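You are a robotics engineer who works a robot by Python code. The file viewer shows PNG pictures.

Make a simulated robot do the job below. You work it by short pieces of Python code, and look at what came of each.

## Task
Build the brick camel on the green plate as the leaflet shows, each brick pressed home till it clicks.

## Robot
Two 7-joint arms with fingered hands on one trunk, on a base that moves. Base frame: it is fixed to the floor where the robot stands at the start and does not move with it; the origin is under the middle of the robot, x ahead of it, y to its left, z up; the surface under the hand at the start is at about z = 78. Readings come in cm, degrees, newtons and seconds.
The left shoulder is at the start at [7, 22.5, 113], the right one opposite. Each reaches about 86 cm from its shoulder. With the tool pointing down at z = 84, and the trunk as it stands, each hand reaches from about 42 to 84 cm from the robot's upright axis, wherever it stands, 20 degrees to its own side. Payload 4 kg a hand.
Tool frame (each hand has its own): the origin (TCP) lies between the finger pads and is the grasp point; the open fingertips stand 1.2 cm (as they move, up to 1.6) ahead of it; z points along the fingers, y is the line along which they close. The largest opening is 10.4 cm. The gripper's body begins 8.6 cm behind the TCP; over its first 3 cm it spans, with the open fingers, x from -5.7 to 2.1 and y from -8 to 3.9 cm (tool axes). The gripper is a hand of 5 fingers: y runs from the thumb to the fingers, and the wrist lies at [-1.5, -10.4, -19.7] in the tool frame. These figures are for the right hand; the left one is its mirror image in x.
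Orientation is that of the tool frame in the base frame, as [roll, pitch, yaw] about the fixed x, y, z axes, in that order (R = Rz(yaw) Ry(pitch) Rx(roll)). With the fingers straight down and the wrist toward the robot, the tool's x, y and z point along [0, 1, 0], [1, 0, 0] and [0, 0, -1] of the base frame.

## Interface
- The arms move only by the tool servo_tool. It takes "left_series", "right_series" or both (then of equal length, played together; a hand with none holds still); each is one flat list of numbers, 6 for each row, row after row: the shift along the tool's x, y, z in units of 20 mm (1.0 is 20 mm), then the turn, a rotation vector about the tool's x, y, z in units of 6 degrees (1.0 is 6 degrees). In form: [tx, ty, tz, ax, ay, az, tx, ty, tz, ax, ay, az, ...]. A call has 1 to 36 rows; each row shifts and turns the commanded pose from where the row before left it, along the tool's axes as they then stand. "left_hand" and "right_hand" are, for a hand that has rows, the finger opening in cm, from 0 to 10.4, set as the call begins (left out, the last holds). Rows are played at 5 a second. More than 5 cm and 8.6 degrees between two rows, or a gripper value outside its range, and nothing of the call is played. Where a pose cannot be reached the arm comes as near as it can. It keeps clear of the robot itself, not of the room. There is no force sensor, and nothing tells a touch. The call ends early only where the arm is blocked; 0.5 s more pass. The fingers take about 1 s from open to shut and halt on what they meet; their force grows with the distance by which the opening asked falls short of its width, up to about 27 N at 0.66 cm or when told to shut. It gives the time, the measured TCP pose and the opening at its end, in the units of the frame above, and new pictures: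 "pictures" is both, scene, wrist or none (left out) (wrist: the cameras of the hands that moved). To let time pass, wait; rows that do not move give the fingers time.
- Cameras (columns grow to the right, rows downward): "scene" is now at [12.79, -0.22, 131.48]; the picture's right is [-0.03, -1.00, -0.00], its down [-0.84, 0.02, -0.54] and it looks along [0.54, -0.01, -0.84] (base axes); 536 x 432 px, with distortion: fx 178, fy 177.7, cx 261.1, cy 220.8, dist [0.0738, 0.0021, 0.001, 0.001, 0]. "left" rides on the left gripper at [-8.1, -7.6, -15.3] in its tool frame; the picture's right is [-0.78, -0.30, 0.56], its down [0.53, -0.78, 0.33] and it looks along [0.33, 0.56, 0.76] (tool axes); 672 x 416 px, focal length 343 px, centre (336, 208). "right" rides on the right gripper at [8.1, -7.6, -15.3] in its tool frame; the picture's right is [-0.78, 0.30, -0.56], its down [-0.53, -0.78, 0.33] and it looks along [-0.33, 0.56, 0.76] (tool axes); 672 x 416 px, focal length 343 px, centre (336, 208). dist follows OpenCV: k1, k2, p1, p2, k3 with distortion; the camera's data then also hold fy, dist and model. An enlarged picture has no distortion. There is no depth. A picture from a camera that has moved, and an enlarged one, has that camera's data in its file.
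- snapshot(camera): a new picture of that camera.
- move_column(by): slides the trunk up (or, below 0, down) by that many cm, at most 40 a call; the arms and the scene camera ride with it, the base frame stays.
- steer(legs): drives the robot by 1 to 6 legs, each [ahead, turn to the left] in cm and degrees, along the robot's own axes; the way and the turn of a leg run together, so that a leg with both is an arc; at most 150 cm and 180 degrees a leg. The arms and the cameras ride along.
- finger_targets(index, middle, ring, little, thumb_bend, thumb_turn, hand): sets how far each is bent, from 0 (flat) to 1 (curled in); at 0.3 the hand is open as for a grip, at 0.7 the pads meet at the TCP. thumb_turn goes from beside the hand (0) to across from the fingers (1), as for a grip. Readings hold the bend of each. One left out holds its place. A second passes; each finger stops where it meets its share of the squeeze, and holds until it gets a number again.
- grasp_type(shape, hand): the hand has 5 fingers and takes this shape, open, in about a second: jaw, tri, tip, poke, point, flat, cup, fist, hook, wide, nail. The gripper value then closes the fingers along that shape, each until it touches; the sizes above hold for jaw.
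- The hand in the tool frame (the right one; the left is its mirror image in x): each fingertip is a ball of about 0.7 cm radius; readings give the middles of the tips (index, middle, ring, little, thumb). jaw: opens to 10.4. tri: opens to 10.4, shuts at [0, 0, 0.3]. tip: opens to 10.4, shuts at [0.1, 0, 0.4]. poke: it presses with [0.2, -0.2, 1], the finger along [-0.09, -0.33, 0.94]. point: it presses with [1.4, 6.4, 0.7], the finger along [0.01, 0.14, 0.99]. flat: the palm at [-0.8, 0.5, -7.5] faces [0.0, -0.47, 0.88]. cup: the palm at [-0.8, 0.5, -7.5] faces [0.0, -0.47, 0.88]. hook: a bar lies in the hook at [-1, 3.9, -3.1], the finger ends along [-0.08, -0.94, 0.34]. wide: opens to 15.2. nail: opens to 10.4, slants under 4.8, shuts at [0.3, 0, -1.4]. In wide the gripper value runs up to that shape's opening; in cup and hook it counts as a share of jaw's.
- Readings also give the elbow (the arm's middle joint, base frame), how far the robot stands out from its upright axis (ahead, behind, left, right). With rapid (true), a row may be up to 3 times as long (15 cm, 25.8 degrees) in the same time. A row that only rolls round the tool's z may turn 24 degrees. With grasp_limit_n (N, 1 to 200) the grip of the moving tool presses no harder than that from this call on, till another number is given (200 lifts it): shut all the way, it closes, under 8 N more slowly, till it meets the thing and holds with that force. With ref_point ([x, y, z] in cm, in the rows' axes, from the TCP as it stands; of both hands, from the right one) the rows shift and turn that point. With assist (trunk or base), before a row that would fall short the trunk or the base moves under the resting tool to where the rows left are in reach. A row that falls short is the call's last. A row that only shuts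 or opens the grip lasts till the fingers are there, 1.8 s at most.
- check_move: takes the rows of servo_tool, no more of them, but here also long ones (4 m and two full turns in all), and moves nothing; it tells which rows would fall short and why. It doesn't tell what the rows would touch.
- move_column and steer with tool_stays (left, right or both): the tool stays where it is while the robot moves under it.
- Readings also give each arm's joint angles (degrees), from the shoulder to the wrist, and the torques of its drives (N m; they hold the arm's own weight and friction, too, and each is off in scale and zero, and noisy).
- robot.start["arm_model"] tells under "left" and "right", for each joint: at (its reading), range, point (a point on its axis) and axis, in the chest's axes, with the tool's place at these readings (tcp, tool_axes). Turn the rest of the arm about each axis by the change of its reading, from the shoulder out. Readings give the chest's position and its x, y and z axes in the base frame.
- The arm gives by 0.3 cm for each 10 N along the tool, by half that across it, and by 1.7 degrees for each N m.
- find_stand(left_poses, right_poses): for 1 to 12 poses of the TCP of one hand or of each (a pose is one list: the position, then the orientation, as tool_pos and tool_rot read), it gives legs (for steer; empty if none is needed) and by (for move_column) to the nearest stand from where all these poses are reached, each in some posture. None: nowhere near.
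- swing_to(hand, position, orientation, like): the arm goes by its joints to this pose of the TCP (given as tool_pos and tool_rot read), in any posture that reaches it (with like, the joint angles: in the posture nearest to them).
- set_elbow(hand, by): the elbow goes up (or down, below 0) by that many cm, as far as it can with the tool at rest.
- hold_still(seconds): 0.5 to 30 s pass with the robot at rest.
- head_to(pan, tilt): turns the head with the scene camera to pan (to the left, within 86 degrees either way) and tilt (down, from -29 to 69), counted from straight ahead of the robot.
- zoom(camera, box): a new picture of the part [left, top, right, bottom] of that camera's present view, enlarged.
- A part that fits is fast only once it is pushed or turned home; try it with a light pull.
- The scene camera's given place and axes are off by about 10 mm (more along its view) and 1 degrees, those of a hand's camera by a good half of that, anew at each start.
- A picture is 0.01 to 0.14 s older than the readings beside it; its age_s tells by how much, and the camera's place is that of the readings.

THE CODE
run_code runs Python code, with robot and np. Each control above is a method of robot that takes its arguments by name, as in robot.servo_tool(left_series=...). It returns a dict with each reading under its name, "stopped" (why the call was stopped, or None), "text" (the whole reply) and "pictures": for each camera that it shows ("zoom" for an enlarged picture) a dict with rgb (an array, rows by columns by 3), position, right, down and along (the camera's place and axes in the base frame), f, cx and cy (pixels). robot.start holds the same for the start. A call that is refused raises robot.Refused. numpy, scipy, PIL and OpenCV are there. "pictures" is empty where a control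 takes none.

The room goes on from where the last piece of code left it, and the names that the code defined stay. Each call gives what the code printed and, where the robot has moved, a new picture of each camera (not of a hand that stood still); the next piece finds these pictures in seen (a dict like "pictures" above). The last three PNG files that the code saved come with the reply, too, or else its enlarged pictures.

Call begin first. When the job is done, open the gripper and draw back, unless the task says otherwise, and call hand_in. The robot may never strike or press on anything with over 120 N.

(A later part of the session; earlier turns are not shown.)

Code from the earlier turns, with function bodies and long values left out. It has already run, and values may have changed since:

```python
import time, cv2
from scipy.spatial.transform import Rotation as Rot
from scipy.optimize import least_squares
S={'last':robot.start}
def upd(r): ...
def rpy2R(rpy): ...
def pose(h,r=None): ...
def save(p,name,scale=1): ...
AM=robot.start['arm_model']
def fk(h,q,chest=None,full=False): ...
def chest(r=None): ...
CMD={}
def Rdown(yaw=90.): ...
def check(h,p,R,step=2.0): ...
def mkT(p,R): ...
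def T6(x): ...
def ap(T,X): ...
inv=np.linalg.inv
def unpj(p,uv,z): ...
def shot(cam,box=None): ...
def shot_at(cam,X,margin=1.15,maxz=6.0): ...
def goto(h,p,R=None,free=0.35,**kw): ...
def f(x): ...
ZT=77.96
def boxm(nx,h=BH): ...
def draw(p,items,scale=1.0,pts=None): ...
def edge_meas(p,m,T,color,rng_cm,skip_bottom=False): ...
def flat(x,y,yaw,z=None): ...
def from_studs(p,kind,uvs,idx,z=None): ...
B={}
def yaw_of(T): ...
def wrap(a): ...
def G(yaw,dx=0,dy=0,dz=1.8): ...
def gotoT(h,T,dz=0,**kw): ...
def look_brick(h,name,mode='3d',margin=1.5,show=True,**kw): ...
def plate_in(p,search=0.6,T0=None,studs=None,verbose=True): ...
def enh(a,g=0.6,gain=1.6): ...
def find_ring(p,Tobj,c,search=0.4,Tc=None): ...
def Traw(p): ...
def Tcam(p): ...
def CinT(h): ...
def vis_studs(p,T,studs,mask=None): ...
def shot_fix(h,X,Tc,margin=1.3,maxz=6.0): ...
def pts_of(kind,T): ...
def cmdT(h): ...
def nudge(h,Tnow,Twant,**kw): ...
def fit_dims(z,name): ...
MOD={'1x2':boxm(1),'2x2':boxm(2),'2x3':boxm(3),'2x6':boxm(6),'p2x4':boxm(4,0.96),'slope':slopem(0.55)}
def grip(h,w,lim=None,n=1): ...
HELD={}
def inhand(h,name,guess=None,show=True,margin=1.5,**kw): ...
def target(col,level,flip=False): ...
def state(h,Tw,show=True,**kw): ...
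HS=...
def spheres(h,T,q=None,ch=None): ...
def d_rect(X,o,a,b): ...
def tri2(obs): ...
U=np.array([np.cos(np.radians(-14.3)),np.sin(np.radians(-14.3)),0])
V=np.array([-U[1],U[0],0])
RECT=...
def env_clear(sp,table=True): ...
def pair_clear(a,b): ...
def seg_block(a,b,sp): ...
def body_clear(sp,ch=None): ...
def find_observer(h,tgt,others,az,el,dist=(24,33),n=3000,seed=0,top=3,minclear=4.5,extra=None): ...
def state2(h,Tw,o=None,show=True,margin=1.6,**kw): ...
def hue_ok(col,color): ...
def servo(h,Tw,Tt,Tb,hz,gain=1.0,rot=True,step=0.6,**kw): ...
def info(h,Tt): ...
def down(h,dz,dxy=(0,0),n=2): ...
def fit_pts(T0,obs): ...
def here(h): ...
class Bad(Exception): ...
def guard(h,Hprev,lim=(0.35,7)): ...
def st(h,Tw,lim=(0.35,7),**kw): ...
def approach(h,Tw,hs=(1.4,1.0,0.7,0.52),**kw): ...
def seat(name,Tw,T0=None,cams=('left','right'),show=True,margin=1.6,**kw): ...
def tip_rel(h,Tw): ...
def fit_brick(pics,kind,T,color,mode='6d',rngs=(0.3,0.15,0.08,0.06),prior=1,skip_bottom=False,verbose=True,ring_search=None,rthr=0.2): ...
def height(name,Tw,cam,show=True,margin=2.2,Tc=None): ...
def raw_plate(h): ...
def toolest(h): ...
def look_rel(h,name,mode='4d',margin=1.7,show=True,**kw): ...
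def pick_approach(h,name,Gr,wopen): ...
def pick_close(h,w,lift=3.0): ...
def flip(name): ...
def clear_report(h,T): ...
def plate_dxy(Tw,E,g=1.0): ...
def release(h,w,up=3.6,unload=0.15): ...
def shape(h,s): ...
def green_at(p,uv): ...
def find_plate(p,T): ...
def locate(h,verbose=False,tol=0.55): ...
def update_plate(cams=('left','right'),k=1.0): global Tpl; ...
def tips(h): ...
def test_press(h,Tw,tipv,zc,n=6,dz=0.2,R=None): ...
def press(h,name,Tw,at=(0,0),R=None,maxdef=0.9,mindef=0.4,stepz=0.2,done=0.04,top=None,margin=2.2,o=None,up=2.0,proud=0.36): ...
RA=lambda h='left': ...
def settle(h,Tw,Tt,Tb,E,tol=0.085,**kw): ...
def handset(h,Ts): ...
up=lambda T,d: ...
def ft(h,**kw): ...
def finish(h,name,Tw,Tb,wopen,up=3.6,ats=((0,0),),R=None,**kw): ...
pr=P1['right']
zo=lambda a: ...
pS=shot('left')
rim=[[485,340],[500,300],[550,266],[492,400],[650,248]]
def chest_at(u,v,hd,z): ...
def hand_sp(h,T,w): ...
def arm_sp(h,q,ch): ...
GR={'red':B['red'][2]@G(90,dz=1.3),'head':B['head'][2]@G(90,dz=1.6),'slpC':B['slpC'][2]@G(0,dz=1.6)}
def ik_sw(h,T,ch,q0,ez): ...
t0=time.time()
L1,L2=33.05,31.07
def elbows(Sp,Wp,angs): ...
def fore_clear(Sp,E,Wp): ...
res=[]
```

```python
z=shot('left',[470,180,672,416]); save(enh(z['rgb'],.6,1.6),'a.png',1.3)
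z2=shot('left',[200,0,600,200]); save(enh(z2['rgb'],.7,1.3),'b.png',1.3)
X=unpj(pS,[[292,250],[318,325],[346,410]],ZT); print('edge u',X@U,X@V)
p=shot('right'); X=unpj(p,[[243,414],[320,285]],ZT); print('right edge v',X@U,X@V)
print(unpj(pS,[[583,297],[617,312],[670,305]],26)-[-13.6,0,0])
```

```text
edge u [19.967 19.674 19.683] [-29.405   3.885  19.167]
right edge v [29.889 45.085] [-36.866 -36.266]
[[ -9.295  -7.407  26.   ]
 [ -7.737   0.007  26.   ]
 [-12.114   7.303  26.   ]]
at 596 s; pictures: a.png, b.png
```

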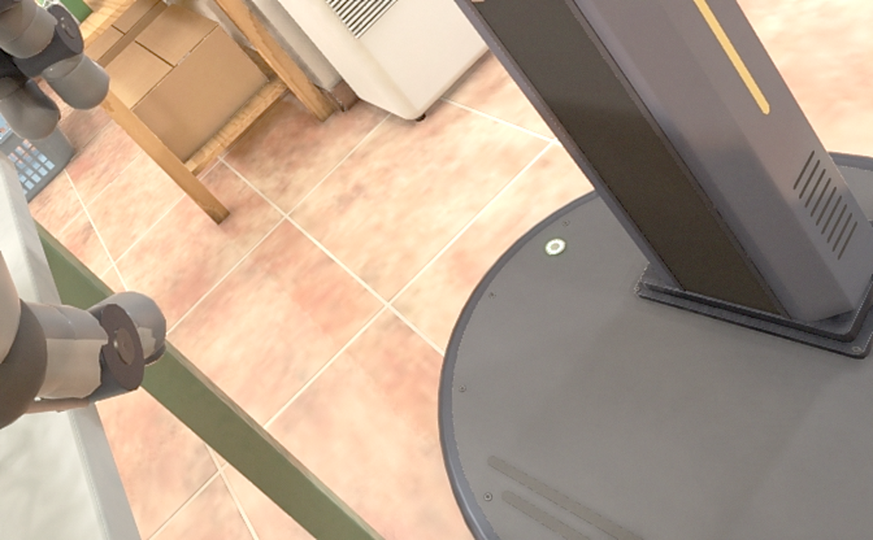

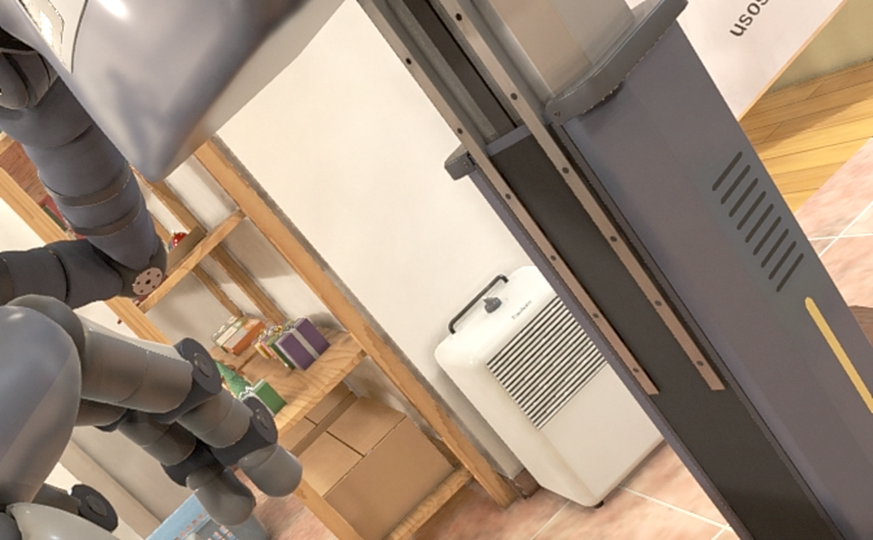

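```python
def ik_el(h,T,ch,Et,q0):
    lim=np.array(AM[h]['range'],float); q0=np.clip(q0,lim[:,0]+1,lim[:,1]-1)
    def f(q):
        pp,RR,pts=fk(h,q,ch,True)
        return np.r_[pp-T[:3,3],np.degrees(Rot.from_matrix(RR.T@T[:3,:3]).as_rotvec())*0.5,0.0002*(q-q0),0.03*(pts[3]-Et)]
    s=least_squares(f,q0,bounds=(lim[:,0],lim[:,1]),max_nfev=80); return s.x,np.linalg.norm(s.fun[:6])
for cz in (134,):
  ch=chest_at(11,4,-60,cz); Sp=ch[0]+ch[1]@[7,22.5,0]
  for n,g in (('red',90),('red',-90),('head',90),('slpC',0)):
    T=B[n][2]@G(g,dz=1.5); Wp=ap(T,[1.5,-10.4,-19.7])[0]; print(n,g,'reach %.1f'%np.linalg.norm(Wp-Sp))
    for a in (30,60,90,120):
        Et=elbows(Sp,Wp,np.radians([a]))[0]; q,e=ik_el('left',T,ch,Et,np.array([60,50,-100,60,70 if g>=0 else 0,-40,0 if g>=0 else 120.])); sp,el=arm_sp('left',q,ch); c=env_clear(sp,False)
        print('   ',a,'e%.1f'%e,q.round(0),el.round(0),'%.1f %.1f'%(c['s2face'],c['s1face']))
```

```text
red 90 reach 55.0
    30 e0.0 [  34.   71.  -87.   69.  164.  -25. -106.] [ 67.   2. 124.] 11.9 3.7
    60 e0.0 [ 21.  70. -67.  69. 148. -27. -96.] [ 66.   4. 122.] 11.5 2.8
    90 e0.0 [ -5.  58. -19.  69. 108. -41. -77.] [ 62.   8. 116.] 8.3 -1.0
    120 e0.0 [ -7.  42.   8.  69.  82. -58. -75.] [ 56.   8. 109.] 3.6 -4.7
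red -90 reach 56.4
    30 e0.0 [  76.   39. -147.   64.  103.  -63.  167.] [ 61. -18. 126.] 6.8 18.4
    60 e0.0 [  60.   49. -110.   64.   78.  -79.  167.] [ 63. -12. 122.] 6.8 12.9
    90 e0.0 [ 37.  48. -67.  64.  53. -93. 160.] [ 62.  -7. 116.] 6.6 6.7
    120 e0.0 [  21.   38.  -30.   64.   26. -104.  147.] [ 57.  -5. 110.] 0.4 4.3
head 90 reach 54.8
    30 e0.0 [  77.   45. -147.   70.  -16.  -16.  146.] [ 63. -15. 127.] 6.9 15.7
    60 e0.0 [  57.   55. -107.   70.   22.  -17.   82.] [ 65.  -9. 122.] 6.9 10.4
    90 e0.0 [ 29.  53. -59.  70.  37. -26.  40.] [ 63.  -3. 116.] 6.5 4.6
    120 e0.0 [ 13.  40. -22.  70.  36. -37.  13.] [ 57.  -1. 109.] -0.2 2.8
slpC 0 reach 60.3
    30 e0.0 [  69.   35. -134.   47.  164.   -2.  -44.] [ 59. -19. 123.] 9.0 18.8
    60 e0.0 [  61.   40. -111.   47.   92.   -9.   11.] [ 60. -16. 120.] 9.0 15.1
    90 e0.0 [ 46.  40. -74.  47.  71. -21.   4.] [ 60. -13. 116.] 6.8 10.1
    120 e0.0 [ 34.  34. -39.  47.  55. -32.  -9.] [ 56. -11. 112.] 2.1 8.0
at 596 s; pictures: none, as the robot has not moved
```

```python
goto('left',[27,18,98],rpy2R([170,0,-5]),quiet=True); goto('left',[35,22,104],Rdown(60))
goto('right',[27,-36,104],Rdown(90))
r=upd(robot.move_column(by=12)); CMD.clear()
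print(r['text'])
for h in ('left','right'):
    sp=spheres(h,mkT(*pose(h)),r[h+'_joint angles']); print(h,(sp[:,2]-sp[:,3]).min())
```

```text
left at [ 35.07  22.01 104.17] [179.9  -0.1  59.9] err [0.07 0.01 0.17] 0.17 deg w 4.8 q [77.9, 68.1, -75.2, 123.2, 71.6, -61.9, 27.8]
right at [ 26.97 -35.96 104.09] [179.9   0.1  90. ] err [-0.03  0.04  0.09] 0.14 deg w 0.68 q [-2.8, 58.9, 21.1, 136.1, 57.6, -92.0, 29.2]
t: 603.7
left_tool_pos: [35.08, 21.86, 116.02]
left_tool_rot: [180.0, -0.1, 59.9]
left_gripper_width: 4.8
left_shape: tri
left_bend: [0.52, 0.51, 0.95, 0.96, 0.5, 1.0]
left_fingertips: [[-0.84, 3.08, 0.37], [0.86, 3.09, 0.44], [2.5, -0.68, -5.51], [3.73, -0.79, -6.22], [0.02, -3.19, 0.22]]
left_joint angles: [79.3, 68.1, -76.4, 123.1, 72.2, -61.7, 27.7]
left_joint torques: [10.02, 2.85, 6.28, 2.93, -0.27, 0.39, -0.06]
left_elbow: [6.98, 52.48, 132.77]
right_tool_pos: [26.95, -35.95, 115.89]
right_tool_rot: [-180.0, 0.0, 90.1]
right_gripper_width: 0.68
right_shape: tri
right_bend: [0.68, 0.68, 0.95, 0.96, 0.67, 1.0]
right_fingertips: [[0.87, 1.01, 0.42], [-0.93, 0.9, 0.47], [-2.45, -0.7, -5.56], [-3.55, -0.8, -6.23], [0.0, -1.11, 0.21]]
right_joint angles: [-2.5, 59.2, 21.1, 136.0, 58.1, -92.2, 29.3]
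right_joint torques: [5.96, 10.22, 6.1, 2.06, -0.37, 0.56, 0.06]
right_elbow: [-5.5, -51.2, 118.75]
trunk travel left (down, up): [-84.6, 9.4]
robot x, y, heading: [-13.59, -0.02, 0.1]
stands out: [55.4, 27.0, 59.5, 59.2]
chest position: [-13.68, 0.02, 135.09]
chest axes: [[1.0, 0.0, -0.0002], [0.0, 1.0, 0.0], [0.0002, 0.0, 1.0]]
head pan, tilt: [-0.1, 68.6]
left 114.61999878153063
right 112.55250567592948
at 604 s; pictures: scene, right, left
```

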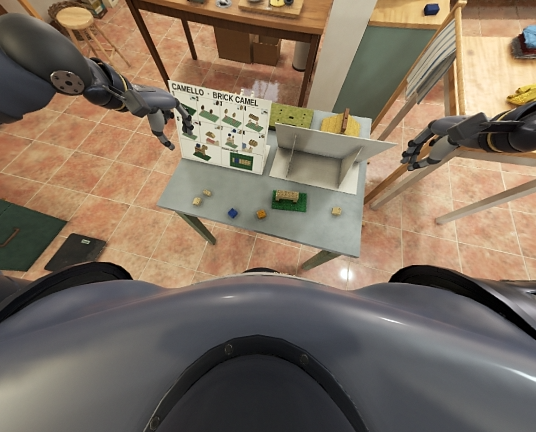

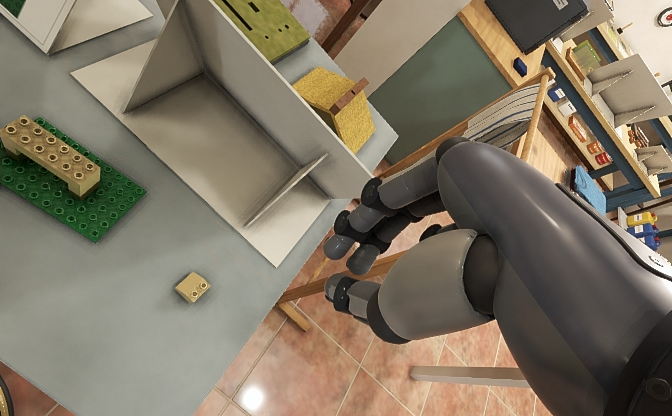

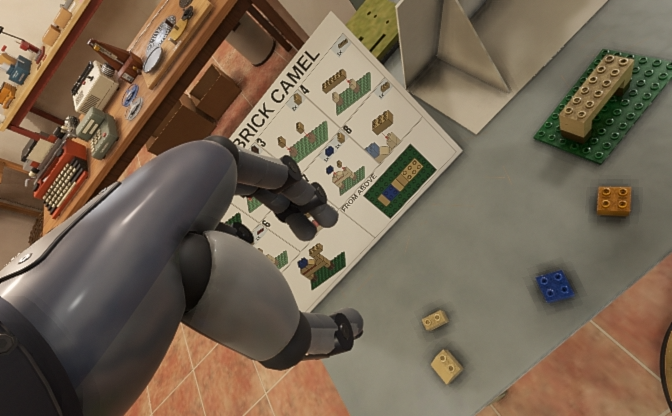

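```python
r=upd(robot.steer(legs=[[24.3,0]])); print(r['robot x, y, heading'],r['stopped'])
if not r['stopped']:
    r=upd(robot.steer(legs=[[0,-75]])); print(r['robot x, y, heading'],r['stopped'])
CMD.clear()
r=upd(robot.head_to(pan=50,tilt=56)); print(r['text'])
c=np.array(r['chest position']); print(c@U,c@V)
```

```text
[9.86, -0.3, 0.5] None
[9.65, 0.55, -75.4] None
t: 611.5
left_tool_pos: [43.25, -41.74, 115.99]
left_tool_rot: [179.9, 0.0, -15.7]
left_gripper_width: 4.8
left_shape: tri
left_bend: [0.52, 0.51, 0.95, 0.96, 0.5, 1.0]
left_fingertips: [[-0.84, 3.08, 0.37], [0.86, 3.09, 0.44], [2.5, -0.68, -5.51], [3.73, -0.79, -6.22], [0.02, -3.19, 0.22]]
left_joint angles: [79.2, 68.1, -76.3, 123.0, 72.2, -61.7, 27.6]
left_joint torques: [10.04, 2.37, 6.19, 2.48, -0.35, 0.51, -0.05]
left_elbow: [65.9, -7.06, 133.0]
right_tool_pos: [-14.84, -48.46, 116.03]
right_tool_rot: [-179.9, -0.1, 14.7]
right_gripper_width: 0.68
right_shape: tri
right_bend: [0.68, 0.68, 0.95, 0.96, 0.67, 1.0]
right_fingertips: [[0.87, 1.01, 0.42], [-0.93, 0.9, 0.47], [-2.45, -0.7, -5.56], [-3.55, -0.8, -6.23], [0.0, -1.11, 0.21]]
right_joint angles: [-2.5, 59.2, 21.3, 136.0, 58.2, -92.3, 29.3]
right_joint torques: [5.79, 9.63, 5.96, 1.98, -0.46, 0.67, 0.03]
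right_elbow: [-37.9, -20.66, 118.87]
trunk travel left (down, up): [-84.6, 9.4]
robot x, y, heading: [9.65, 0.55, -75.3]
stands out: [55.4, 27.0, 59.5, 59.2]
chest position: [9.71, 0.17, 135.16]
chest axes: [[0.2498, -0.9683, -0.0001], [0.9683, 0.2498, 0.0], [0.0, -0.0001, 1.0]]
head pan, tilt: [50.0, 56.0]
9.367152919797837 2.563093087877002
at 612 s; pictures: scene, right, left
```

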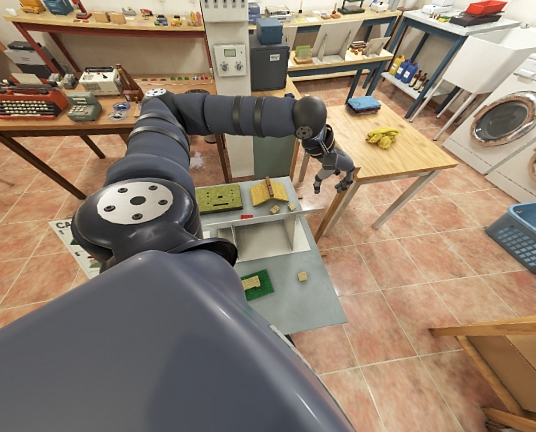

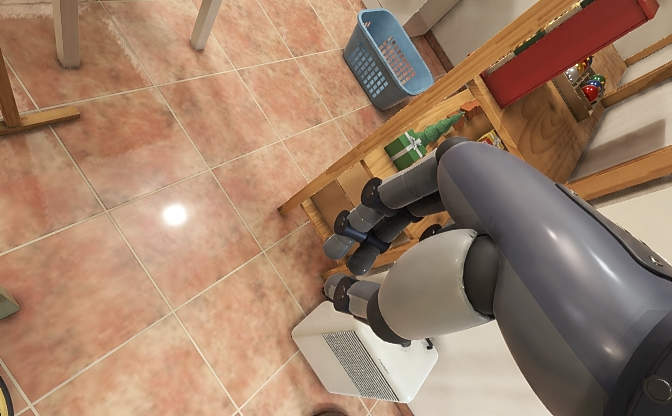

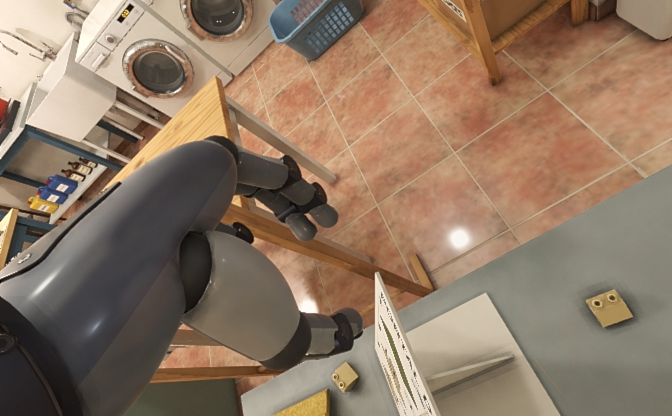

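```python
print(check('left',[66,-24,113],Rdown(0)))
r=goto('left',[66,-24,113],Rdown(0),extra=2); print(r['left_elbow'])
upd(robot.hold_still(seconds=0.5))
pF=shot('left'); 
save(draw(pF,[(B[n][0],B[n][2]) for n in ['red','head','slpC']],1.6),'fit.png')
```

```text
every row is in reach
left fingertips at the last pose, as now bent (base frame): [[65.1, -27.2, 112.7], [66.8, -27.2, 112.7], [68.5, -23.4, 118.6], [69.7, -23.3, 119.3], [66.0, -20.9, 112.8]]
left at [ 65.99 -24.   112.9 ] [179.9  -0.4   0. ] err [-0.01  0.   -0.1 ] 0.41 deg w 4.8 q [73.2, 111.8, -83.1, 118.2, 98.1, -42.7, -11.4]
[61.4, 16.21, 138.53]
at 616 s; pictures: scene, left, fit.png
```

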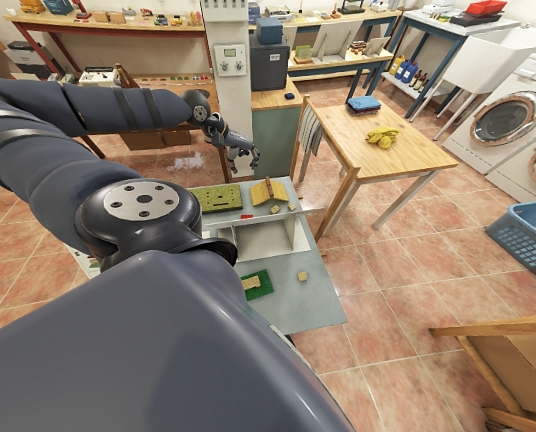

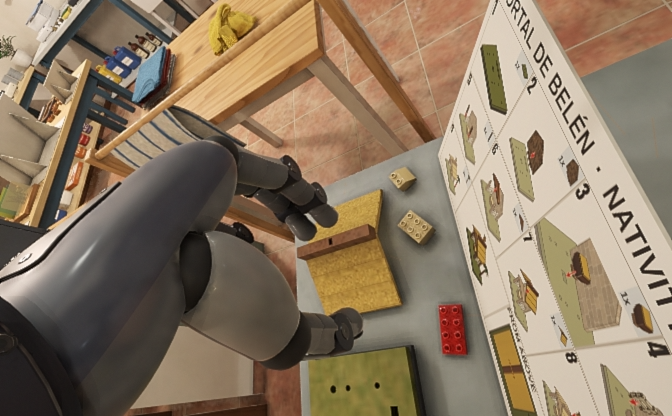

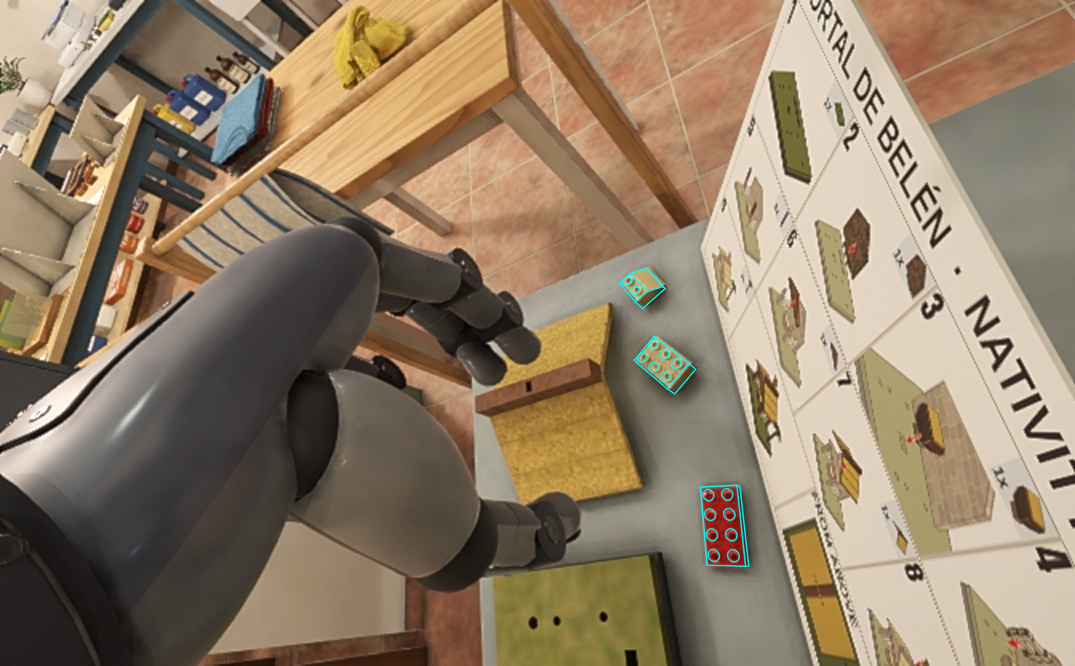

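```python
for n in ['red','head','slpC']:
    b=B[n]; z=shot_at('left',pts_of(b[0],b[2]),2.0); b[2]=fit_brick([z],b[0],b[2],b[1],'3d',ring_search=0.6); print('  u,v',(b[2][:3,3]@U).round(1),(b[2][:3,3]@V).round(1))
    if n=='red': zr=z
zF=shot('left',[280,160,480,330]); save(zF,'a.png',1.6); save(draw(zr,[('p2x4',B['red'][2])]),'b.png')
X=unpj(pF,[[438,157],[470,290],[503,410]],ZT); print('foot',X@U,X@V)
X=unpj(pF,[[414,345],[425,410]],ZT); print('gbase',X@U,X@V)
```

```text
p2x4 red [ 69.409 -24.094  77.96 ] [   0.       0.    -112.467] {'rings': [8], 'ring_mm': 0.142, 'edges': [104], 'edge_mm': 0.104, 'inl': 0.85}
  u,v 73.2 -6.2
2x3 tan [ 67.299 -39.491  77.96 ] [  0.      0.    -68.289] {'rings': [6], 'ring_mm': 0.016, 'edges': [109], 'edge_mm': 0.228, 'inl': 0.95}
  u,v 75.0 -21.6
slope tan [ 65.491 -48.765  77.96 ] [ 0.     0.    10.753] {'rings': [2], 'ring_mm': 0.131, 'edges': [103], 'edge_mm': 0.082, 'inl': 0.72}
  u,v 75.5 -31.1
foot [69.111 69.742 69.689] [-32.816 -10.799   3.537]
gbase [79.263 79.395] [-4.922  3.124]
at 616 s; pictures: a.png, b.png
```

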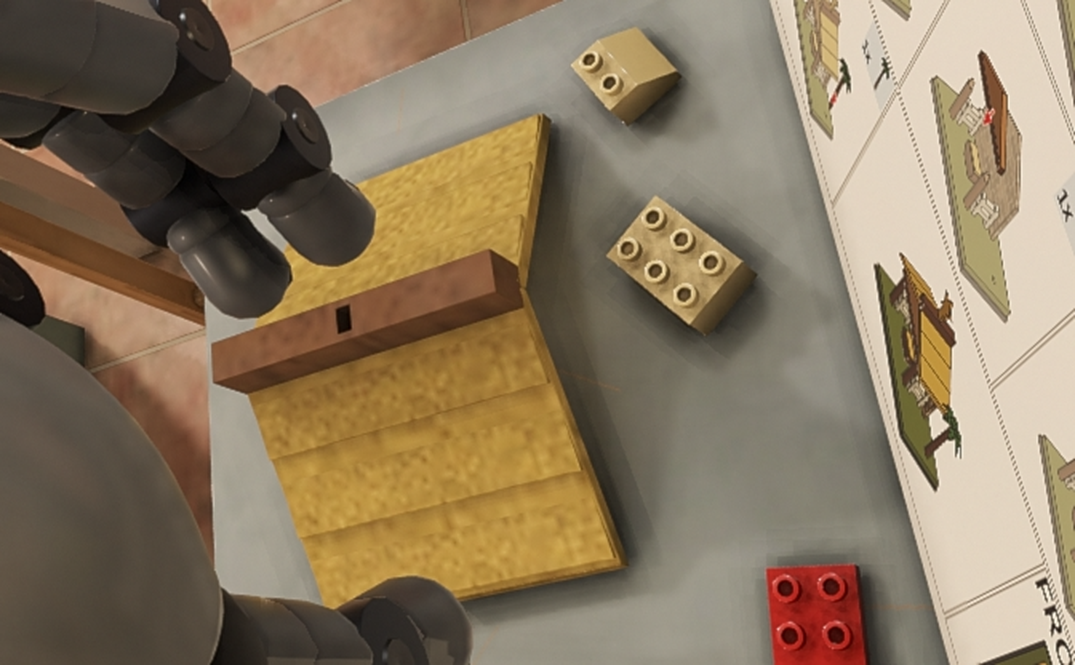

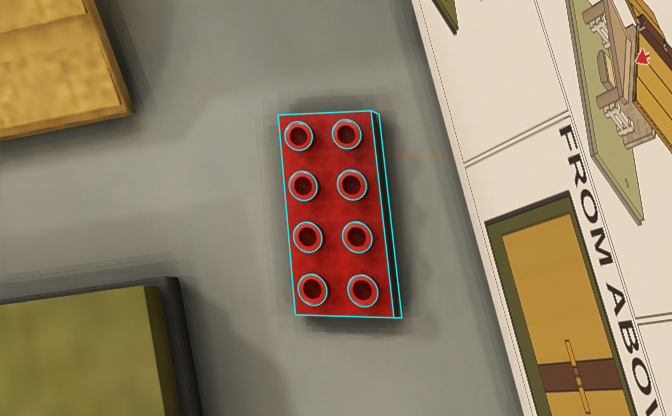

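```python
a=tri2([(zF,np.array([495,293])/1.6),(pr,zo([423,190]))]); b_=tri2([(zF,np.array([491,250])/1.6),(pr,zo([436,204]))])
c_=tri2([(zF,np.array([621,566])/1.6),(pr,zo([303,146]))]); d_=tri2([(zF,np.array([544,115])/1.6),(pr,zo([474,307]))]); e_=tri2([(zF,np.array([523,289])/1.6),(pr,zo([418,208]))])
for X in (a,b_,c_,d_,e_): print((X@U).round(1),(X@V).round(1),X[2].round(1))
RECT['roofL']=(c_,U*14,e_-c_); RECT['roofR']=(d_,U*14,e_-d_); RECT['ridge']=(a,U*14,b_-a); RECT['ridge2']=((a+b_)/2,U*14,np.array([0,0,-2.]))
RECT['gbase']=(U*79.3-V*4.9+[0,0,79.8],U*16,V*28)
HS2=np.array([[-2.6,3.6,-2.8,1.2],[-4.3,3.0,-3.8,1.1],[-2.6,1.2,-3.2,1.0],[-4.2,0.8,-4.2,1.0],[-2.7,3.5,-5.5,1.2],[-4.4,2.8,-6.5,1.2],[-3.6,1,-8.5,2.2],[0,1.5,-7.8,2.4],[0,-3.5,-7,2.4],[-1.5,-2,-10.5,4.2],[-1.5,-6.5,-15,4.4],[-1.5,-10.4,-19.7,4.8],[8.6,-8.2,-16.5,2.8],[3.5,-8.5,-17,2.0]])
def hand_sp(h,T,w):
    a=w/2+0.7
    s=np.vstack([HS2,[[0.85,a,0.3,1.0],[-0.85,a,0.3,1.0],[0,-a,0.3,1.0],[0.85,a+1.2,-1.6,1.1],[-0.85,a+1.2,-1.6,1.1],[0,-a-1.3,-1.8,1.2],[0.85,a+1.6,-4,1.2],[-0.85,a+1.6,-4,1.2],[0,-a-1.6,-4.5,1.8]]])
    if h=='left': s[:,0]*=-1
    return np.c_[ap(T,s[:,:3]),s[:,3]]
def tiltG(g,dz,ty,dx=0,dy=0): return G(g,dx,dy,dz-0.35)@T6([0,0,0,0,ty,0])@T6([0,0,-0.35,0,0,0])
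for n,gs,w in [('red',(90,-90),7.6),('head',(90,),6.0),('head',(0,180),4.4),('slpC',(0,),4.4)]:
    for g in gs:
        for ty in (-15,-10,-5,0,5,10):
            T=B[n][2]@tiltG(g,1.3 if n=='red' else 1.6,ty); c=env_clear(hand_sp('left',T,w),False); print(n,g,ty,'yaw %.0f'%yaw_of(T),{k:round(v,1) for k,v in c.items() if v<4})
```

```text
[ 72.606 -39.095  85.981] [array([-2.1, -0.5]), array([-0.5,  0.2])]
[ 71.862 -40.393  86.536] [array([-1.5, -0.4]), array([-0.4,  0.2])]
[ 75.155 -30.434  77.527] [array([-0.5, -0.2]), array([-0.1,  0. ])]
[ 69.763 -49.425  78.713] [array([-1.6, -0.4]), array([-0.4,  0.2])]
[ 72.384 -39.967  83.51 ] [array([-2.4, -0.6]), array([-0.6,  0.3])]
80.0 -20.0 86.0
79.6 -21.4 86.5
80.3 -10.9 77.5
79.8 -30.7 78.7
80.0 -20.9 83.5
red 90 -15 yaw -22 {'s2face': 1.5, 'roofL': 3.7, 'gbase': 2.9}
red 90 -10 yaw -22 {'s2face': 1.4, 'gbase': 3.2}
red 90 -5 yaw -22 {'s2face': 1.4, 'gbase': 3.6}
red 90 0 yaw -22 {'s2face': 1.4, 'gbase': 4.0}
red 90 5 yaw -22 {'s2face': 1.3}
red 90 10 yaw -22 {'s2face': -0.3}
red -90 -15 yaw 158 {'s2face': -0.1, 'gbase': 3.7}
red -90 -10 yaw 158 {'s2face': 0.3, 'gbase': 3.7}
red -90 -5 yaw 158 {'s2face': 0.8, 'gbase': 3.6}
red -90 0 yaw 158 {'s2face': 1.3, 'gbase': 3.5}
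red -90 5 yaw 158 {'s2face': 1.8, 'gbase': 3.3}
red -90 10 yaw 158 {'s2face': 2.2, 'gbase': 3.1}
head 90 -15 yaw 22 {'s2face': 2.5, 'roofL': -0.6, 'roofR': -0.2, 'ridge': -1.0, 'ridge2': -0.9}
head 90 -10 yaw 22 {'s2face': 2.5, 'roofL': -0.3, 'roofR': -0.4, 'ridge': -0.8, 'ridge2': -1.2}
head 90 -5 yaw 22 {'s2face': 2.2, 'roofL': -0.3, 'roofR': -0.8, 'ridge': -0.5, 'ridge2': -0.9}
head 90 0 yaw 22 {'s2face': 0.8, 'roofL': -0.4, 'roofR': -0.8, 'ridge': -0.7, 'ridge2': -0.5}
head 90 5 yaw 22 {'s2face': -0.6, 'roofL': -0.2, 'roofR': -0.5, 'ridge': -0.9, 'ridge2': -0.2}
head 90 10 yaw 22 {'s2face': -2.0, 'roofL': 0.2, 'roofR': -0.0, 'ridge': -0.4, 'ridge2': 0.3}
head 0 -15 yaw -68 {'s2face': 2.0, 'roofL': -0.8, 'roofR': -0.7, 'ridge': -1.6, 'ridge2': -1.4}
head 0 -10 yaw -68 {'s2face': 1.9, 'roofL': -0.4, 'roofR': -0.2, 'ridge': -1.2, 'ridge2': -1.1}
head 0 -5 yaw -68 {'s2face': 1.9, 'roofL': -0.1, 'roofR': 0.2, 'ridge': -0.6, 'ridge2': -0.6}
head 0 0 yaw -68 {'s2face': 1.8, 'roofL': 0.2, 'roofR': 0.6, 'ridge': -0.1, 'ridge2': -0.1}
head 0 5 yaw -68 {'s2face': 1.7, 'roofL': 0.5, 'roofR': 1.0, 'ridge': 0.3, 'ridge2': 0.5}
head 0 10 yaw -68 {'s2face': 1.6, 'roofL': 0.8, 'roofR': 1.4, 'ridge': 0.8, 'ridge2': 1.0}
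head 180 -15 yaw 112 {'s2face': -0.6, 'roofL': 0.8, 'roofR': 1.4, 'ridge': 1.9, 'ridge2': 1.2}
head 180 -10 yaw 112 {'s2face': 0.5, 'roofL': 0.5, 'roofR': 1.0, 'ridge': 1.6, 'ridge2': 0.9}
head 180 -5 yaw 112 {'s2face': 1.6, 'roofL': 0.2, 'roofR': 0.7, 'ridge': 1.5, 'ridge2': 0.5}
head 180 0 yaw 112 {'s2face': 2.2, 'roofL': -0.1, 'roofR': 0.3, 'ridge': 1.2, 'ridge2': 0.2}
head 180 5 yaw 112 {'s2face': 2.3, 'roofL': -0.4, 'roofR': -0.1, 'ridge': 0.7, 'ridge2': -0.1}
head 180 10 yaw 112 {'s2face': 2.3, 'roofL': -0.7, 'roofR': -0.4, 'ridge': 0.3, 'ridge2': -0.2}
slpC 0 -15 yaw 11 {'s2face': 3.9, 'roofR': 1.9, 'ridge': 2.6, 'ridge2': 3.4}
slpC 0 -10 yaw 11 {'s2face': 3.9, 'roofR': 2.4, 'ridge': 3.2}
slpC 0 -5 yaw 11 {'s2face': 3.2, 'roofR': 2.6, 'ridge': 3.9}
slpC 0 0 yaw 11 {'s2face': 1.7, 'roofR': 2.6}
slpC 0 5 yaw 11 {'s2face': 0.2, 'roofR': 2.6}
slpC 0 10 yaw 11 {'s2face': -1.3, 'roofR': 2.6}
at 616 s; pictures: none, as the robot has not moved
```

```python
def now_clear(h,w,ret=False):
    r=S['last']; sp,el=arm_sp(h,r[h+'_joint angles'],chest()); a=env_clear(sp,False); b=env_clear(hand_sp(h,mkT(*pose(h)),w),False)
    print('   z %.1f'%pose(h)[0][2],'q',np.round(r[h+'_joint angles']).astype(int).tolist(),'elbow',el.round(0),'arm',{k:round(v,1) for k,v in a.items() if v<12},'hand',{k:round(v,1) for k,v in b.items() if v<6})
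    return min(a.values()),min(b.values())
def descend(h,Tg,w,hs,amin=5.0):
    for dz in hs:
        txt=check(h,Tg[:3,3]+[0,0,dz],Tg[:3,:3])
        if not txt.startswith('every'): print(txt); return False
        r=gotoT(h,Tg,dz,step=2.0,astep=6,quiet=True,w=w)
        a,b=now_clear(h,w)
        if r.get('stopped') or a<amin: return False
    return True
Gred=tiltG(90,1.3,-4); Tg=B['red'][2]@Gred
descend('left',Tg,7.7,[31,26,21,17,13,10],amin=7)
```

```text
z 110.5 q [78, 103, -90, 97, 124, -56, -55] elbow [ 64.  12. 136.] arm {} hand {}
   z 105.4 q [75, 100, -96, 94, 128, -49, -61] elbow [ 64.  11. 136.] arm {} hand {}
   z 100.3 q [72, 97, -102, 91, 134, -42, -69] elbow [ 65.   9. 135.] arm {} hand {}
   z 96.2 q [70, 92, -107, 87, 142, -37, -78] elbow [ 65.   7. 134.] arm {} hand {}
   z 92.4 q [66, 88, -110, 83, 152, -33, -88] elbow [ 66.   5. 133.] arm {'s1face': 11.7} hand {}
   z 89.3 q [61, 84, -110, 78, 161, -32, -96] elbow [ 66.   3. 132.] arm {'s1face': 10.1} hand {}
at 623 s; pictures: scene, left
```

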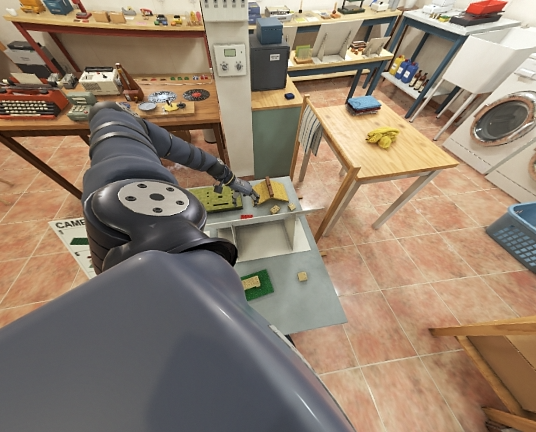

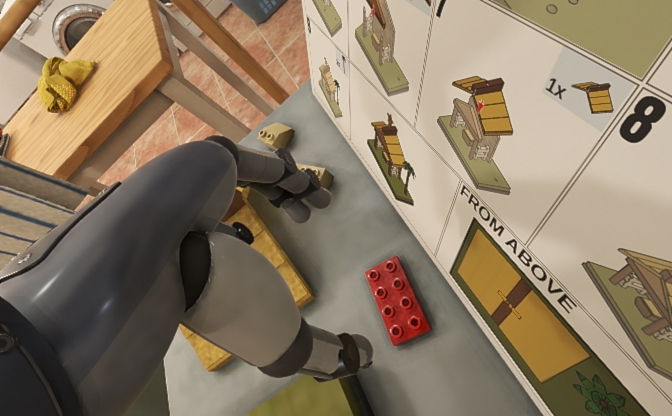

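```python
r=upd(robot.move_column(by=-6)); CMD.pop('left',None); CMD.pop('right',None); upd(robot.hold_still(seconds=0.5)); now_clear('left',7.7)
print(check('left',Tg[:3,3],Tg[:3,:3]))
Tt,T=look_rel('left','red',margin=1.6,ring_search=0.6)
s=shot_at('scene',[[66,-24,78],[66,-10,110],[66,0,104],[60,-30,100]],1.2); save(s,'s.png',1.5)
```

```text
z 83.3 q [64, 83, -114, 78, 163, -31, -98] elbow [ 66.   2. 126.] arm {'s1face': 6.2} hand {'s2face': 3.3, 'gbase': 5.4}
every row is in reach
left fingertips at the last pose, as now bent (base frame): [[66.9, -28.0, 78.9], [68.5, -28.5, 78.8], [72.5, -24.5, 84.6], [73.7, -24.9, 85.2], [71.3, -19.8, 78.9]]
red [ 69.495 -24.223  77.639] -112.4 {'rings': [8], 'ring_mm': 0.048, 'edges': [107], 'edge_mm': 0.068, 'inl': 0.86}
at 624 s; pictures: scene, right, left, look.png, s.png
```

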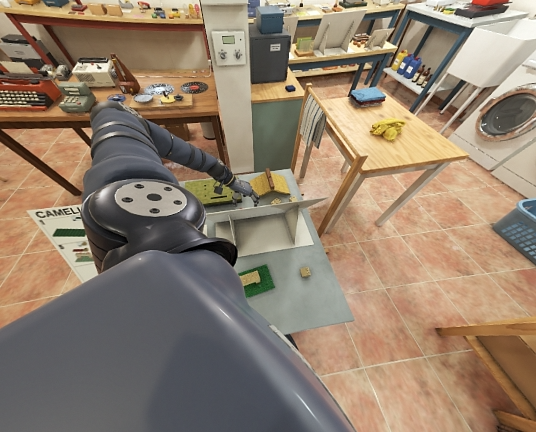

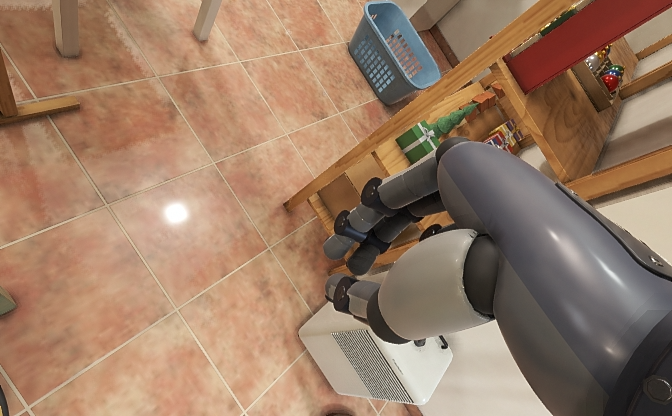

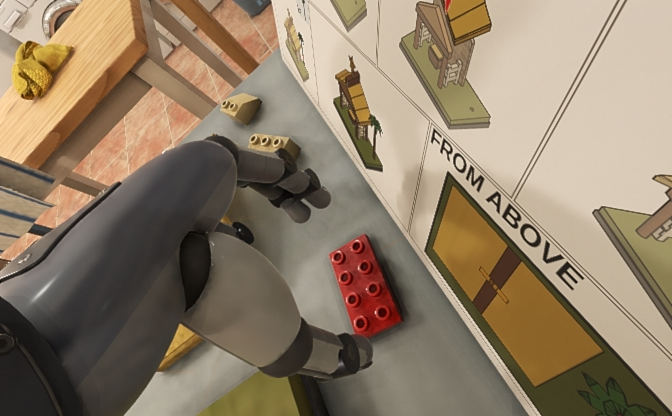

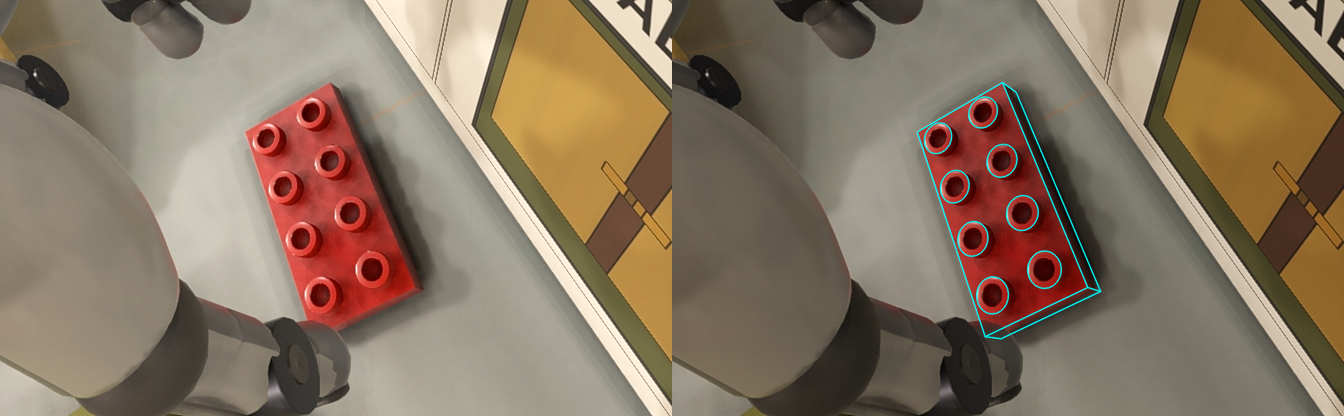

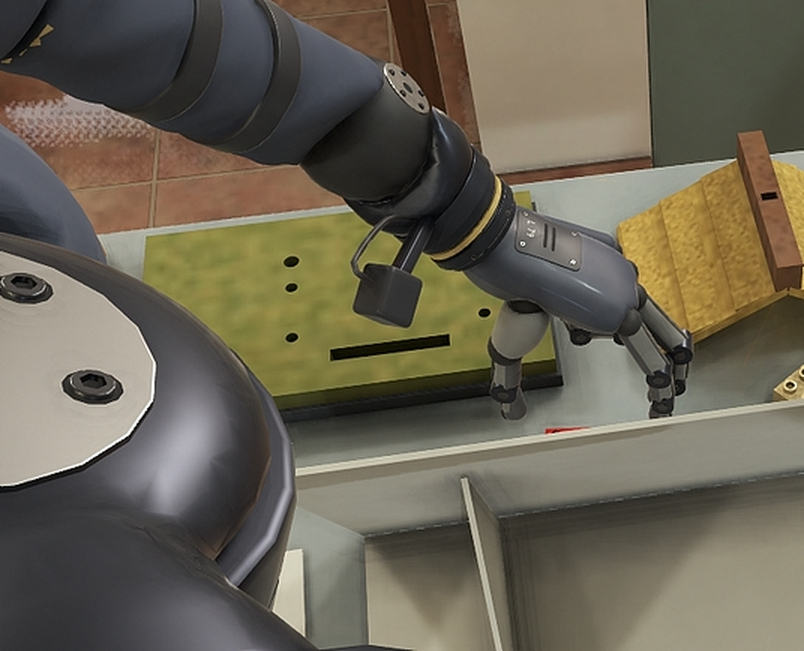

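```python
PH=0.64; MOD['p2x4']=boxm(4,PH)
Tt,T=look_rel('left','red',margin=1.3)
Gred=tiltG(90,1.25,-2); Tg=T@Gred
nudge('left',Tt,up(Tg,1.3),step=1.0,extra=1,quiet=True,w=7.5); upd(robot.hold_still(seconds=0.5)); now_clear('left',7.5)
Tt,T=look_rel('left','red',margin=1.3); Tg=T@Gred
nudge('left',Tt,up(Tg,0.25),step=0.6,extra=1,quiet=True); upd(robot.hold_still(seconds=0.5)); now_clear('left',7.5)
for i in range(4):
    Tt,T=look_rel('left','red',margin=1.3); rel=inv(T)@Tt; print('   tcp in brick',rel[:3,3],S['last']['left_joint torques'],tips('left').tolist())
    if i<3: down('left',0.17)
```

```text
red [ 69.498 -24.225  77.963] -112.4 {'rings': [8], 'ring_mm': 0.034, 'edges': [114], 'edge_mm': 0.053, 'inl': 0.99}
   z 80.5 q [46, 80, -97, 74, 165, -30, -103] elbow [ 66.   2. 124.] arm {'s1face': 4.5} hand {'s2face': 2.3, 'roofL': 5.6, 'gbase': 4.1}
red [ 69.488 -24.223  77.938] -112.4 {'rings': [8], 'ring_mm': 0.019, 'edges': [135], 'edge_mm': 0.075, 'inl': 0.99}
   z 79.6 q [42, 80, -93, 74, 164, -30, -102] elbow [ 66.   2. 123.] arm {'s1face': 3.7} hand {'s2face': 1.6, 'roofL': 5.1, 'gbase': 4.1}
red [ 69.568 -24.18   77.974] -112.5 {'rings': [8], 'ring_mm': 0.02, 'edges': [128], 'edge_mm': 0.089, 'inl': 1.0}
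   tcp in brick [ 0.074 -0.126  1.567] [6.22, 12.59, 3.97, 1.63, 0.34, -0.31, -0.02] [[-0.93, 4.5, 0.4], [0.84, 4.44, 0.33], [0.05, -4.56, 0.31]]
red [ 69.594 -24.218  77.943] -112.4 {'rings': [8], 'ring_mm': 0.021, 'edges': [134], 'edge_mm': 0.094, 'inl': 0.99}
   tcp in brick [-0.014 -0.131  1.439] [6.16, 14.17, 3.97, 1.96, 0.39, -0.31, -0.02] [[-0.93, 4.5, 0.4], [0.84, 4.44, 0.33], [0.05, -4.56, 0.31]]
red [ 69.505 -24.239  77.934] -112.5 {'rings': [8], 'ring_mm': 0.019, 'edges': [132], 'edge_mm': 0.096, 'inl': 0.95}
   tcp in brick [-0.002 -0.101  1.295] [5.29, 14.28, 3.35, 1.82, 0.33, -0.33, -0.02] [[-0.93, 4.5, 0.4], [0.91, 4.52, 0.46], [0.05, -4.56, 0.31]]
red [ 69.571 -24.215  77.845] -112.5 {'rings': [8], 'ring_mm': 0.019, 'edges': [130], 'edge_mm': 0.099, 'inl': 0.98}
   tcp in brick [ 0.051 -0.153  1.262] [3.69, 13.3, 2.34, 2.42, 0.13, -0.29, -0.12] [[-0.93, 4.5, 0.4], [0.87, 4.34, 0.44], [0.05, -4.56, 0.31]]
at 632 s; pictures: scene, left, look.png
```

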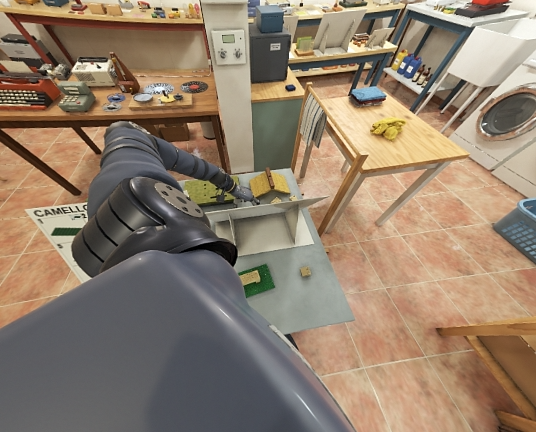

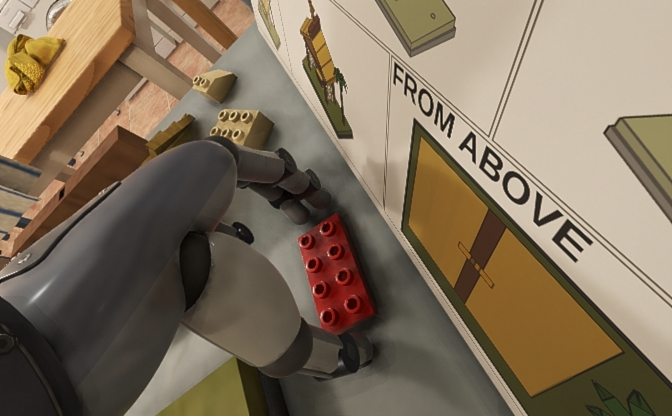

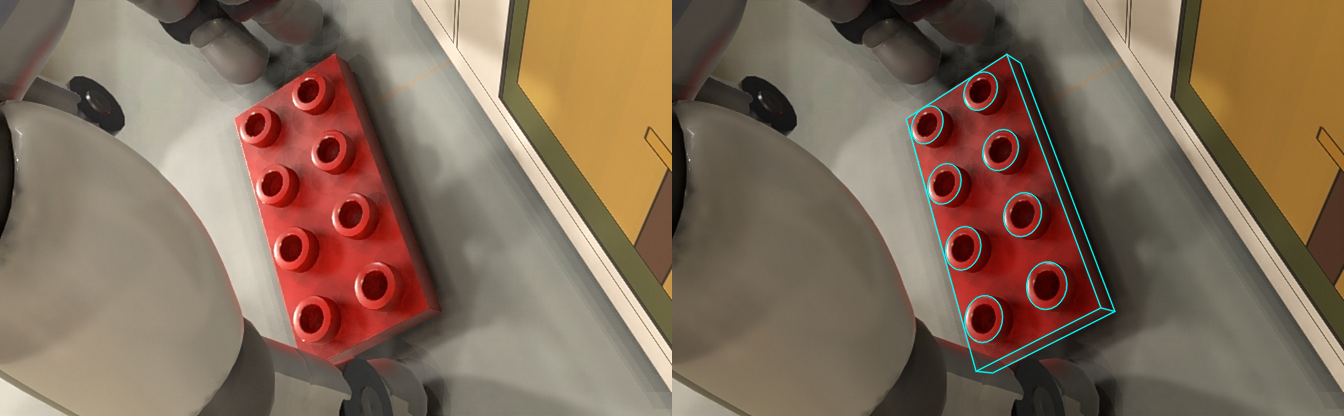

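```python
HELD['left']=('red',inv(Tt)@T)
grip('left',6.0,200,n=5); inhand('left','red',show=False,margin=1.2)
down('left',-0.7,n=4); inhand('left','red',margin=1.2); print(S['last']['left_gripper_width'],tips('left').tolist())
for i in range(2):
    upd(robot.hold_still(seconds=3)); inhand('left','red',margin=1.2); print(S['last']['left_gripper_width'],tips('left').tolist())
```

```text
grip 6.08 [[-0.81, 3.93, 0.4], [0.74, 4.0, 0.34], [0.01, -3.53, 0.24]]
in hand [0.181 0.28  1.303] tilt about x,y: -0.12 1.99 yaw 90.79 {'rings': [8], 'ring_mm': 0.015, 'edges': [111], 'edge_mm': 0.093, 'inl': 0.94}
in hand [1.064 1.074 3.245] tilt about x,y: -5.48 3.61 yaw 92.76 {'rings': [3], 'ring_mm': 0.051, 'edges': [102], 'edge_mm': 0.161, 'inl': 0.65}
6.01 [[-0.89, 3.84, 0.49], [0.82, 3.76, 0.41], [-0.07, -3.8, 0.31]]
in hand [1.191 1.227 3.453] tilt about x,y: -10.39 6.38 yaw 94.82 {'rings': [4], 'ring_mm': 0.198, 'edges': [98], 'edge_mm': 0.148, 'inl': 0.63}
6.01 [[-0.89, 3.84, 0.49], [0.82, 3.76, 0.41], [-0.07, -3.8, 0.31]]
in hand [1.113 1.136 3.313] tilt about x,y: -6.99 4.76 yaw 93.41 {'rings': [5], 'ring_mm': 0.416, 'edges': [99], 'edge_mm': 0.14, 'inl': 0.67}
6.01 [[-0.89, 3.84, 0.49], [0.82, 3.76, 0.41], [-0.07, -3.8, 0.31]]
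at 642 s; pictures: scene, left, inhand.png
```

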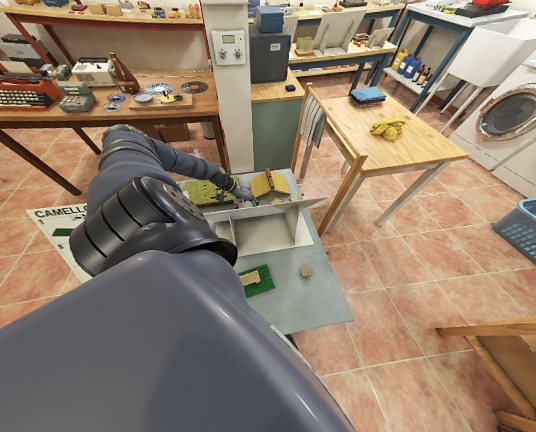

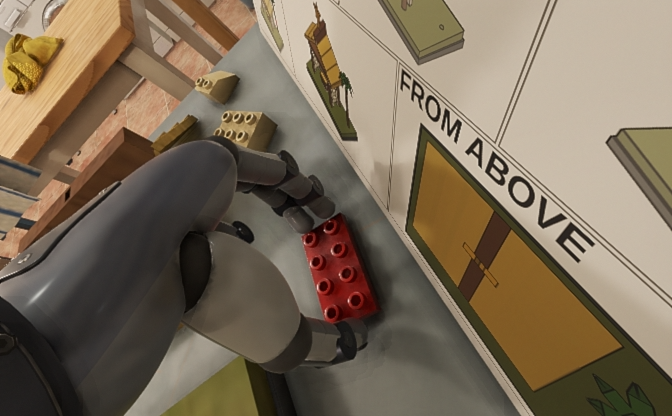

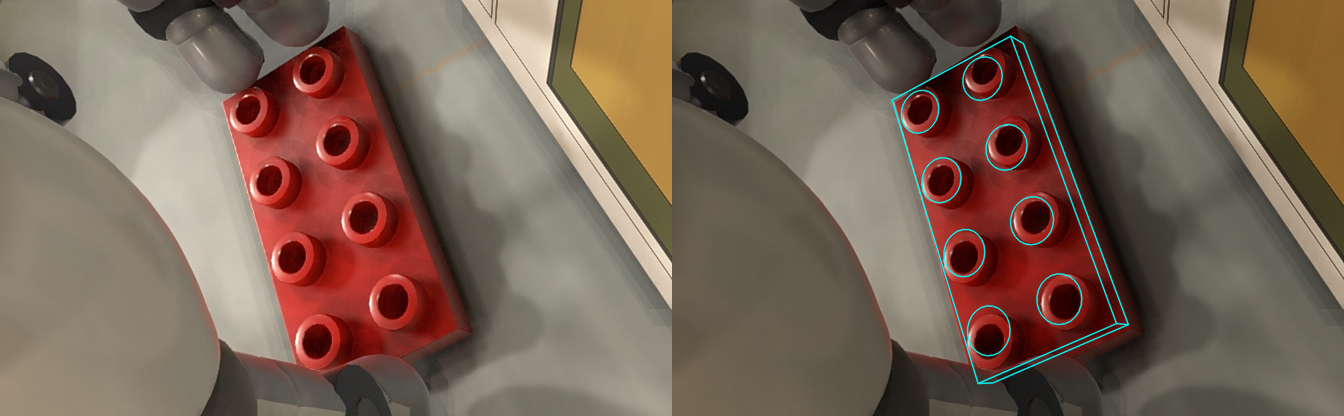

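```python
HELD.pop('left'); grip('left',7.3,n=4)
def plate_down(h,name,Gr,contact=1.27,margin=1.3):
    Tt,T=look_rel(h,name,margin=margin,ring_search=0.5,show=False); nudge(h,Tt,T@Gr,step=0.5,extra=1,quiet=True); upd(robot.hold_still(seconds=0.5))
    down(h,0.15); Tt,T=look_rel(h,name,margin=margin); print('   tcp in brick',(inv(T)@Tt)[:3,3],S['last'][h+'_joint torques'],tips(h).tolist())
    HELD[h]=(name,inv(Tt)@T)
plate_down('left','red',Gred)
grip('left',5.0,7,n=8); inhand('left','red',show=False,margin=1.2)
down('left',-0.6,n=4); inhand('left','red',margin=1.2,ring_search=0.6); print(S['last']['left_gripper_width'],tips('left').tolist())
```

```text
grip 7.3 [[-0.92, 4.31, 0.33], [0.9, 4.35, 0.43], [0.04, -4.51, 0.25]]
red [ 69.533 -24.366  77.929] -112.8 {'rings': [8], 'ring_mm': 0.018, 'edges': [136], 'edge_mm': 0.088, 'inl': 0.98}
red [ 69.565 -24.343  77.904] -112.8 {'rings': [8], 'ring_mm': 0.024, 'edges': [124], 'edge_mm': 0.1, 'inl': 0.99}
   tcp in brick [ 0.102 -0.105  1.278] [4.42, 15.43, 3.5, 2.63, 0.24, -0.43, -0.09] [[-0.92, 4.31, 0.33], [0.86, 4.29, 0.38], [0.04, -4.51, 0.25]]
grip 5.97 [[-0.85, 3.71, 0.36], [0.82, 3.72, 0.43], [-0.01, -3.57, 0.3]]
in hand [0.216 0.115 1.335] tilt about x,y: 0.04 2.12 yaw 89.99 {'rings': [8], 'ring_mm': 0.012, 'edges': [110], 'edge_mm': 0.085, 'inl': 0.97}
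in hand [ 0.15  -0.183  1.964] tilt about x,y: 0.24 2.01 yaw 88.03 {'rings': [7], 'ring_mm': 0.03, 'edges': [103], 'edge_mm': 0.067, 'inl': 0.96}
4.38 [[-0.75, 2.93, 0.43], [1.01, 3.01, 0.45], [-0.03, -2.86, 0.23]]
at 649 s; pictures: scene, left, look.png, inhand.png
```

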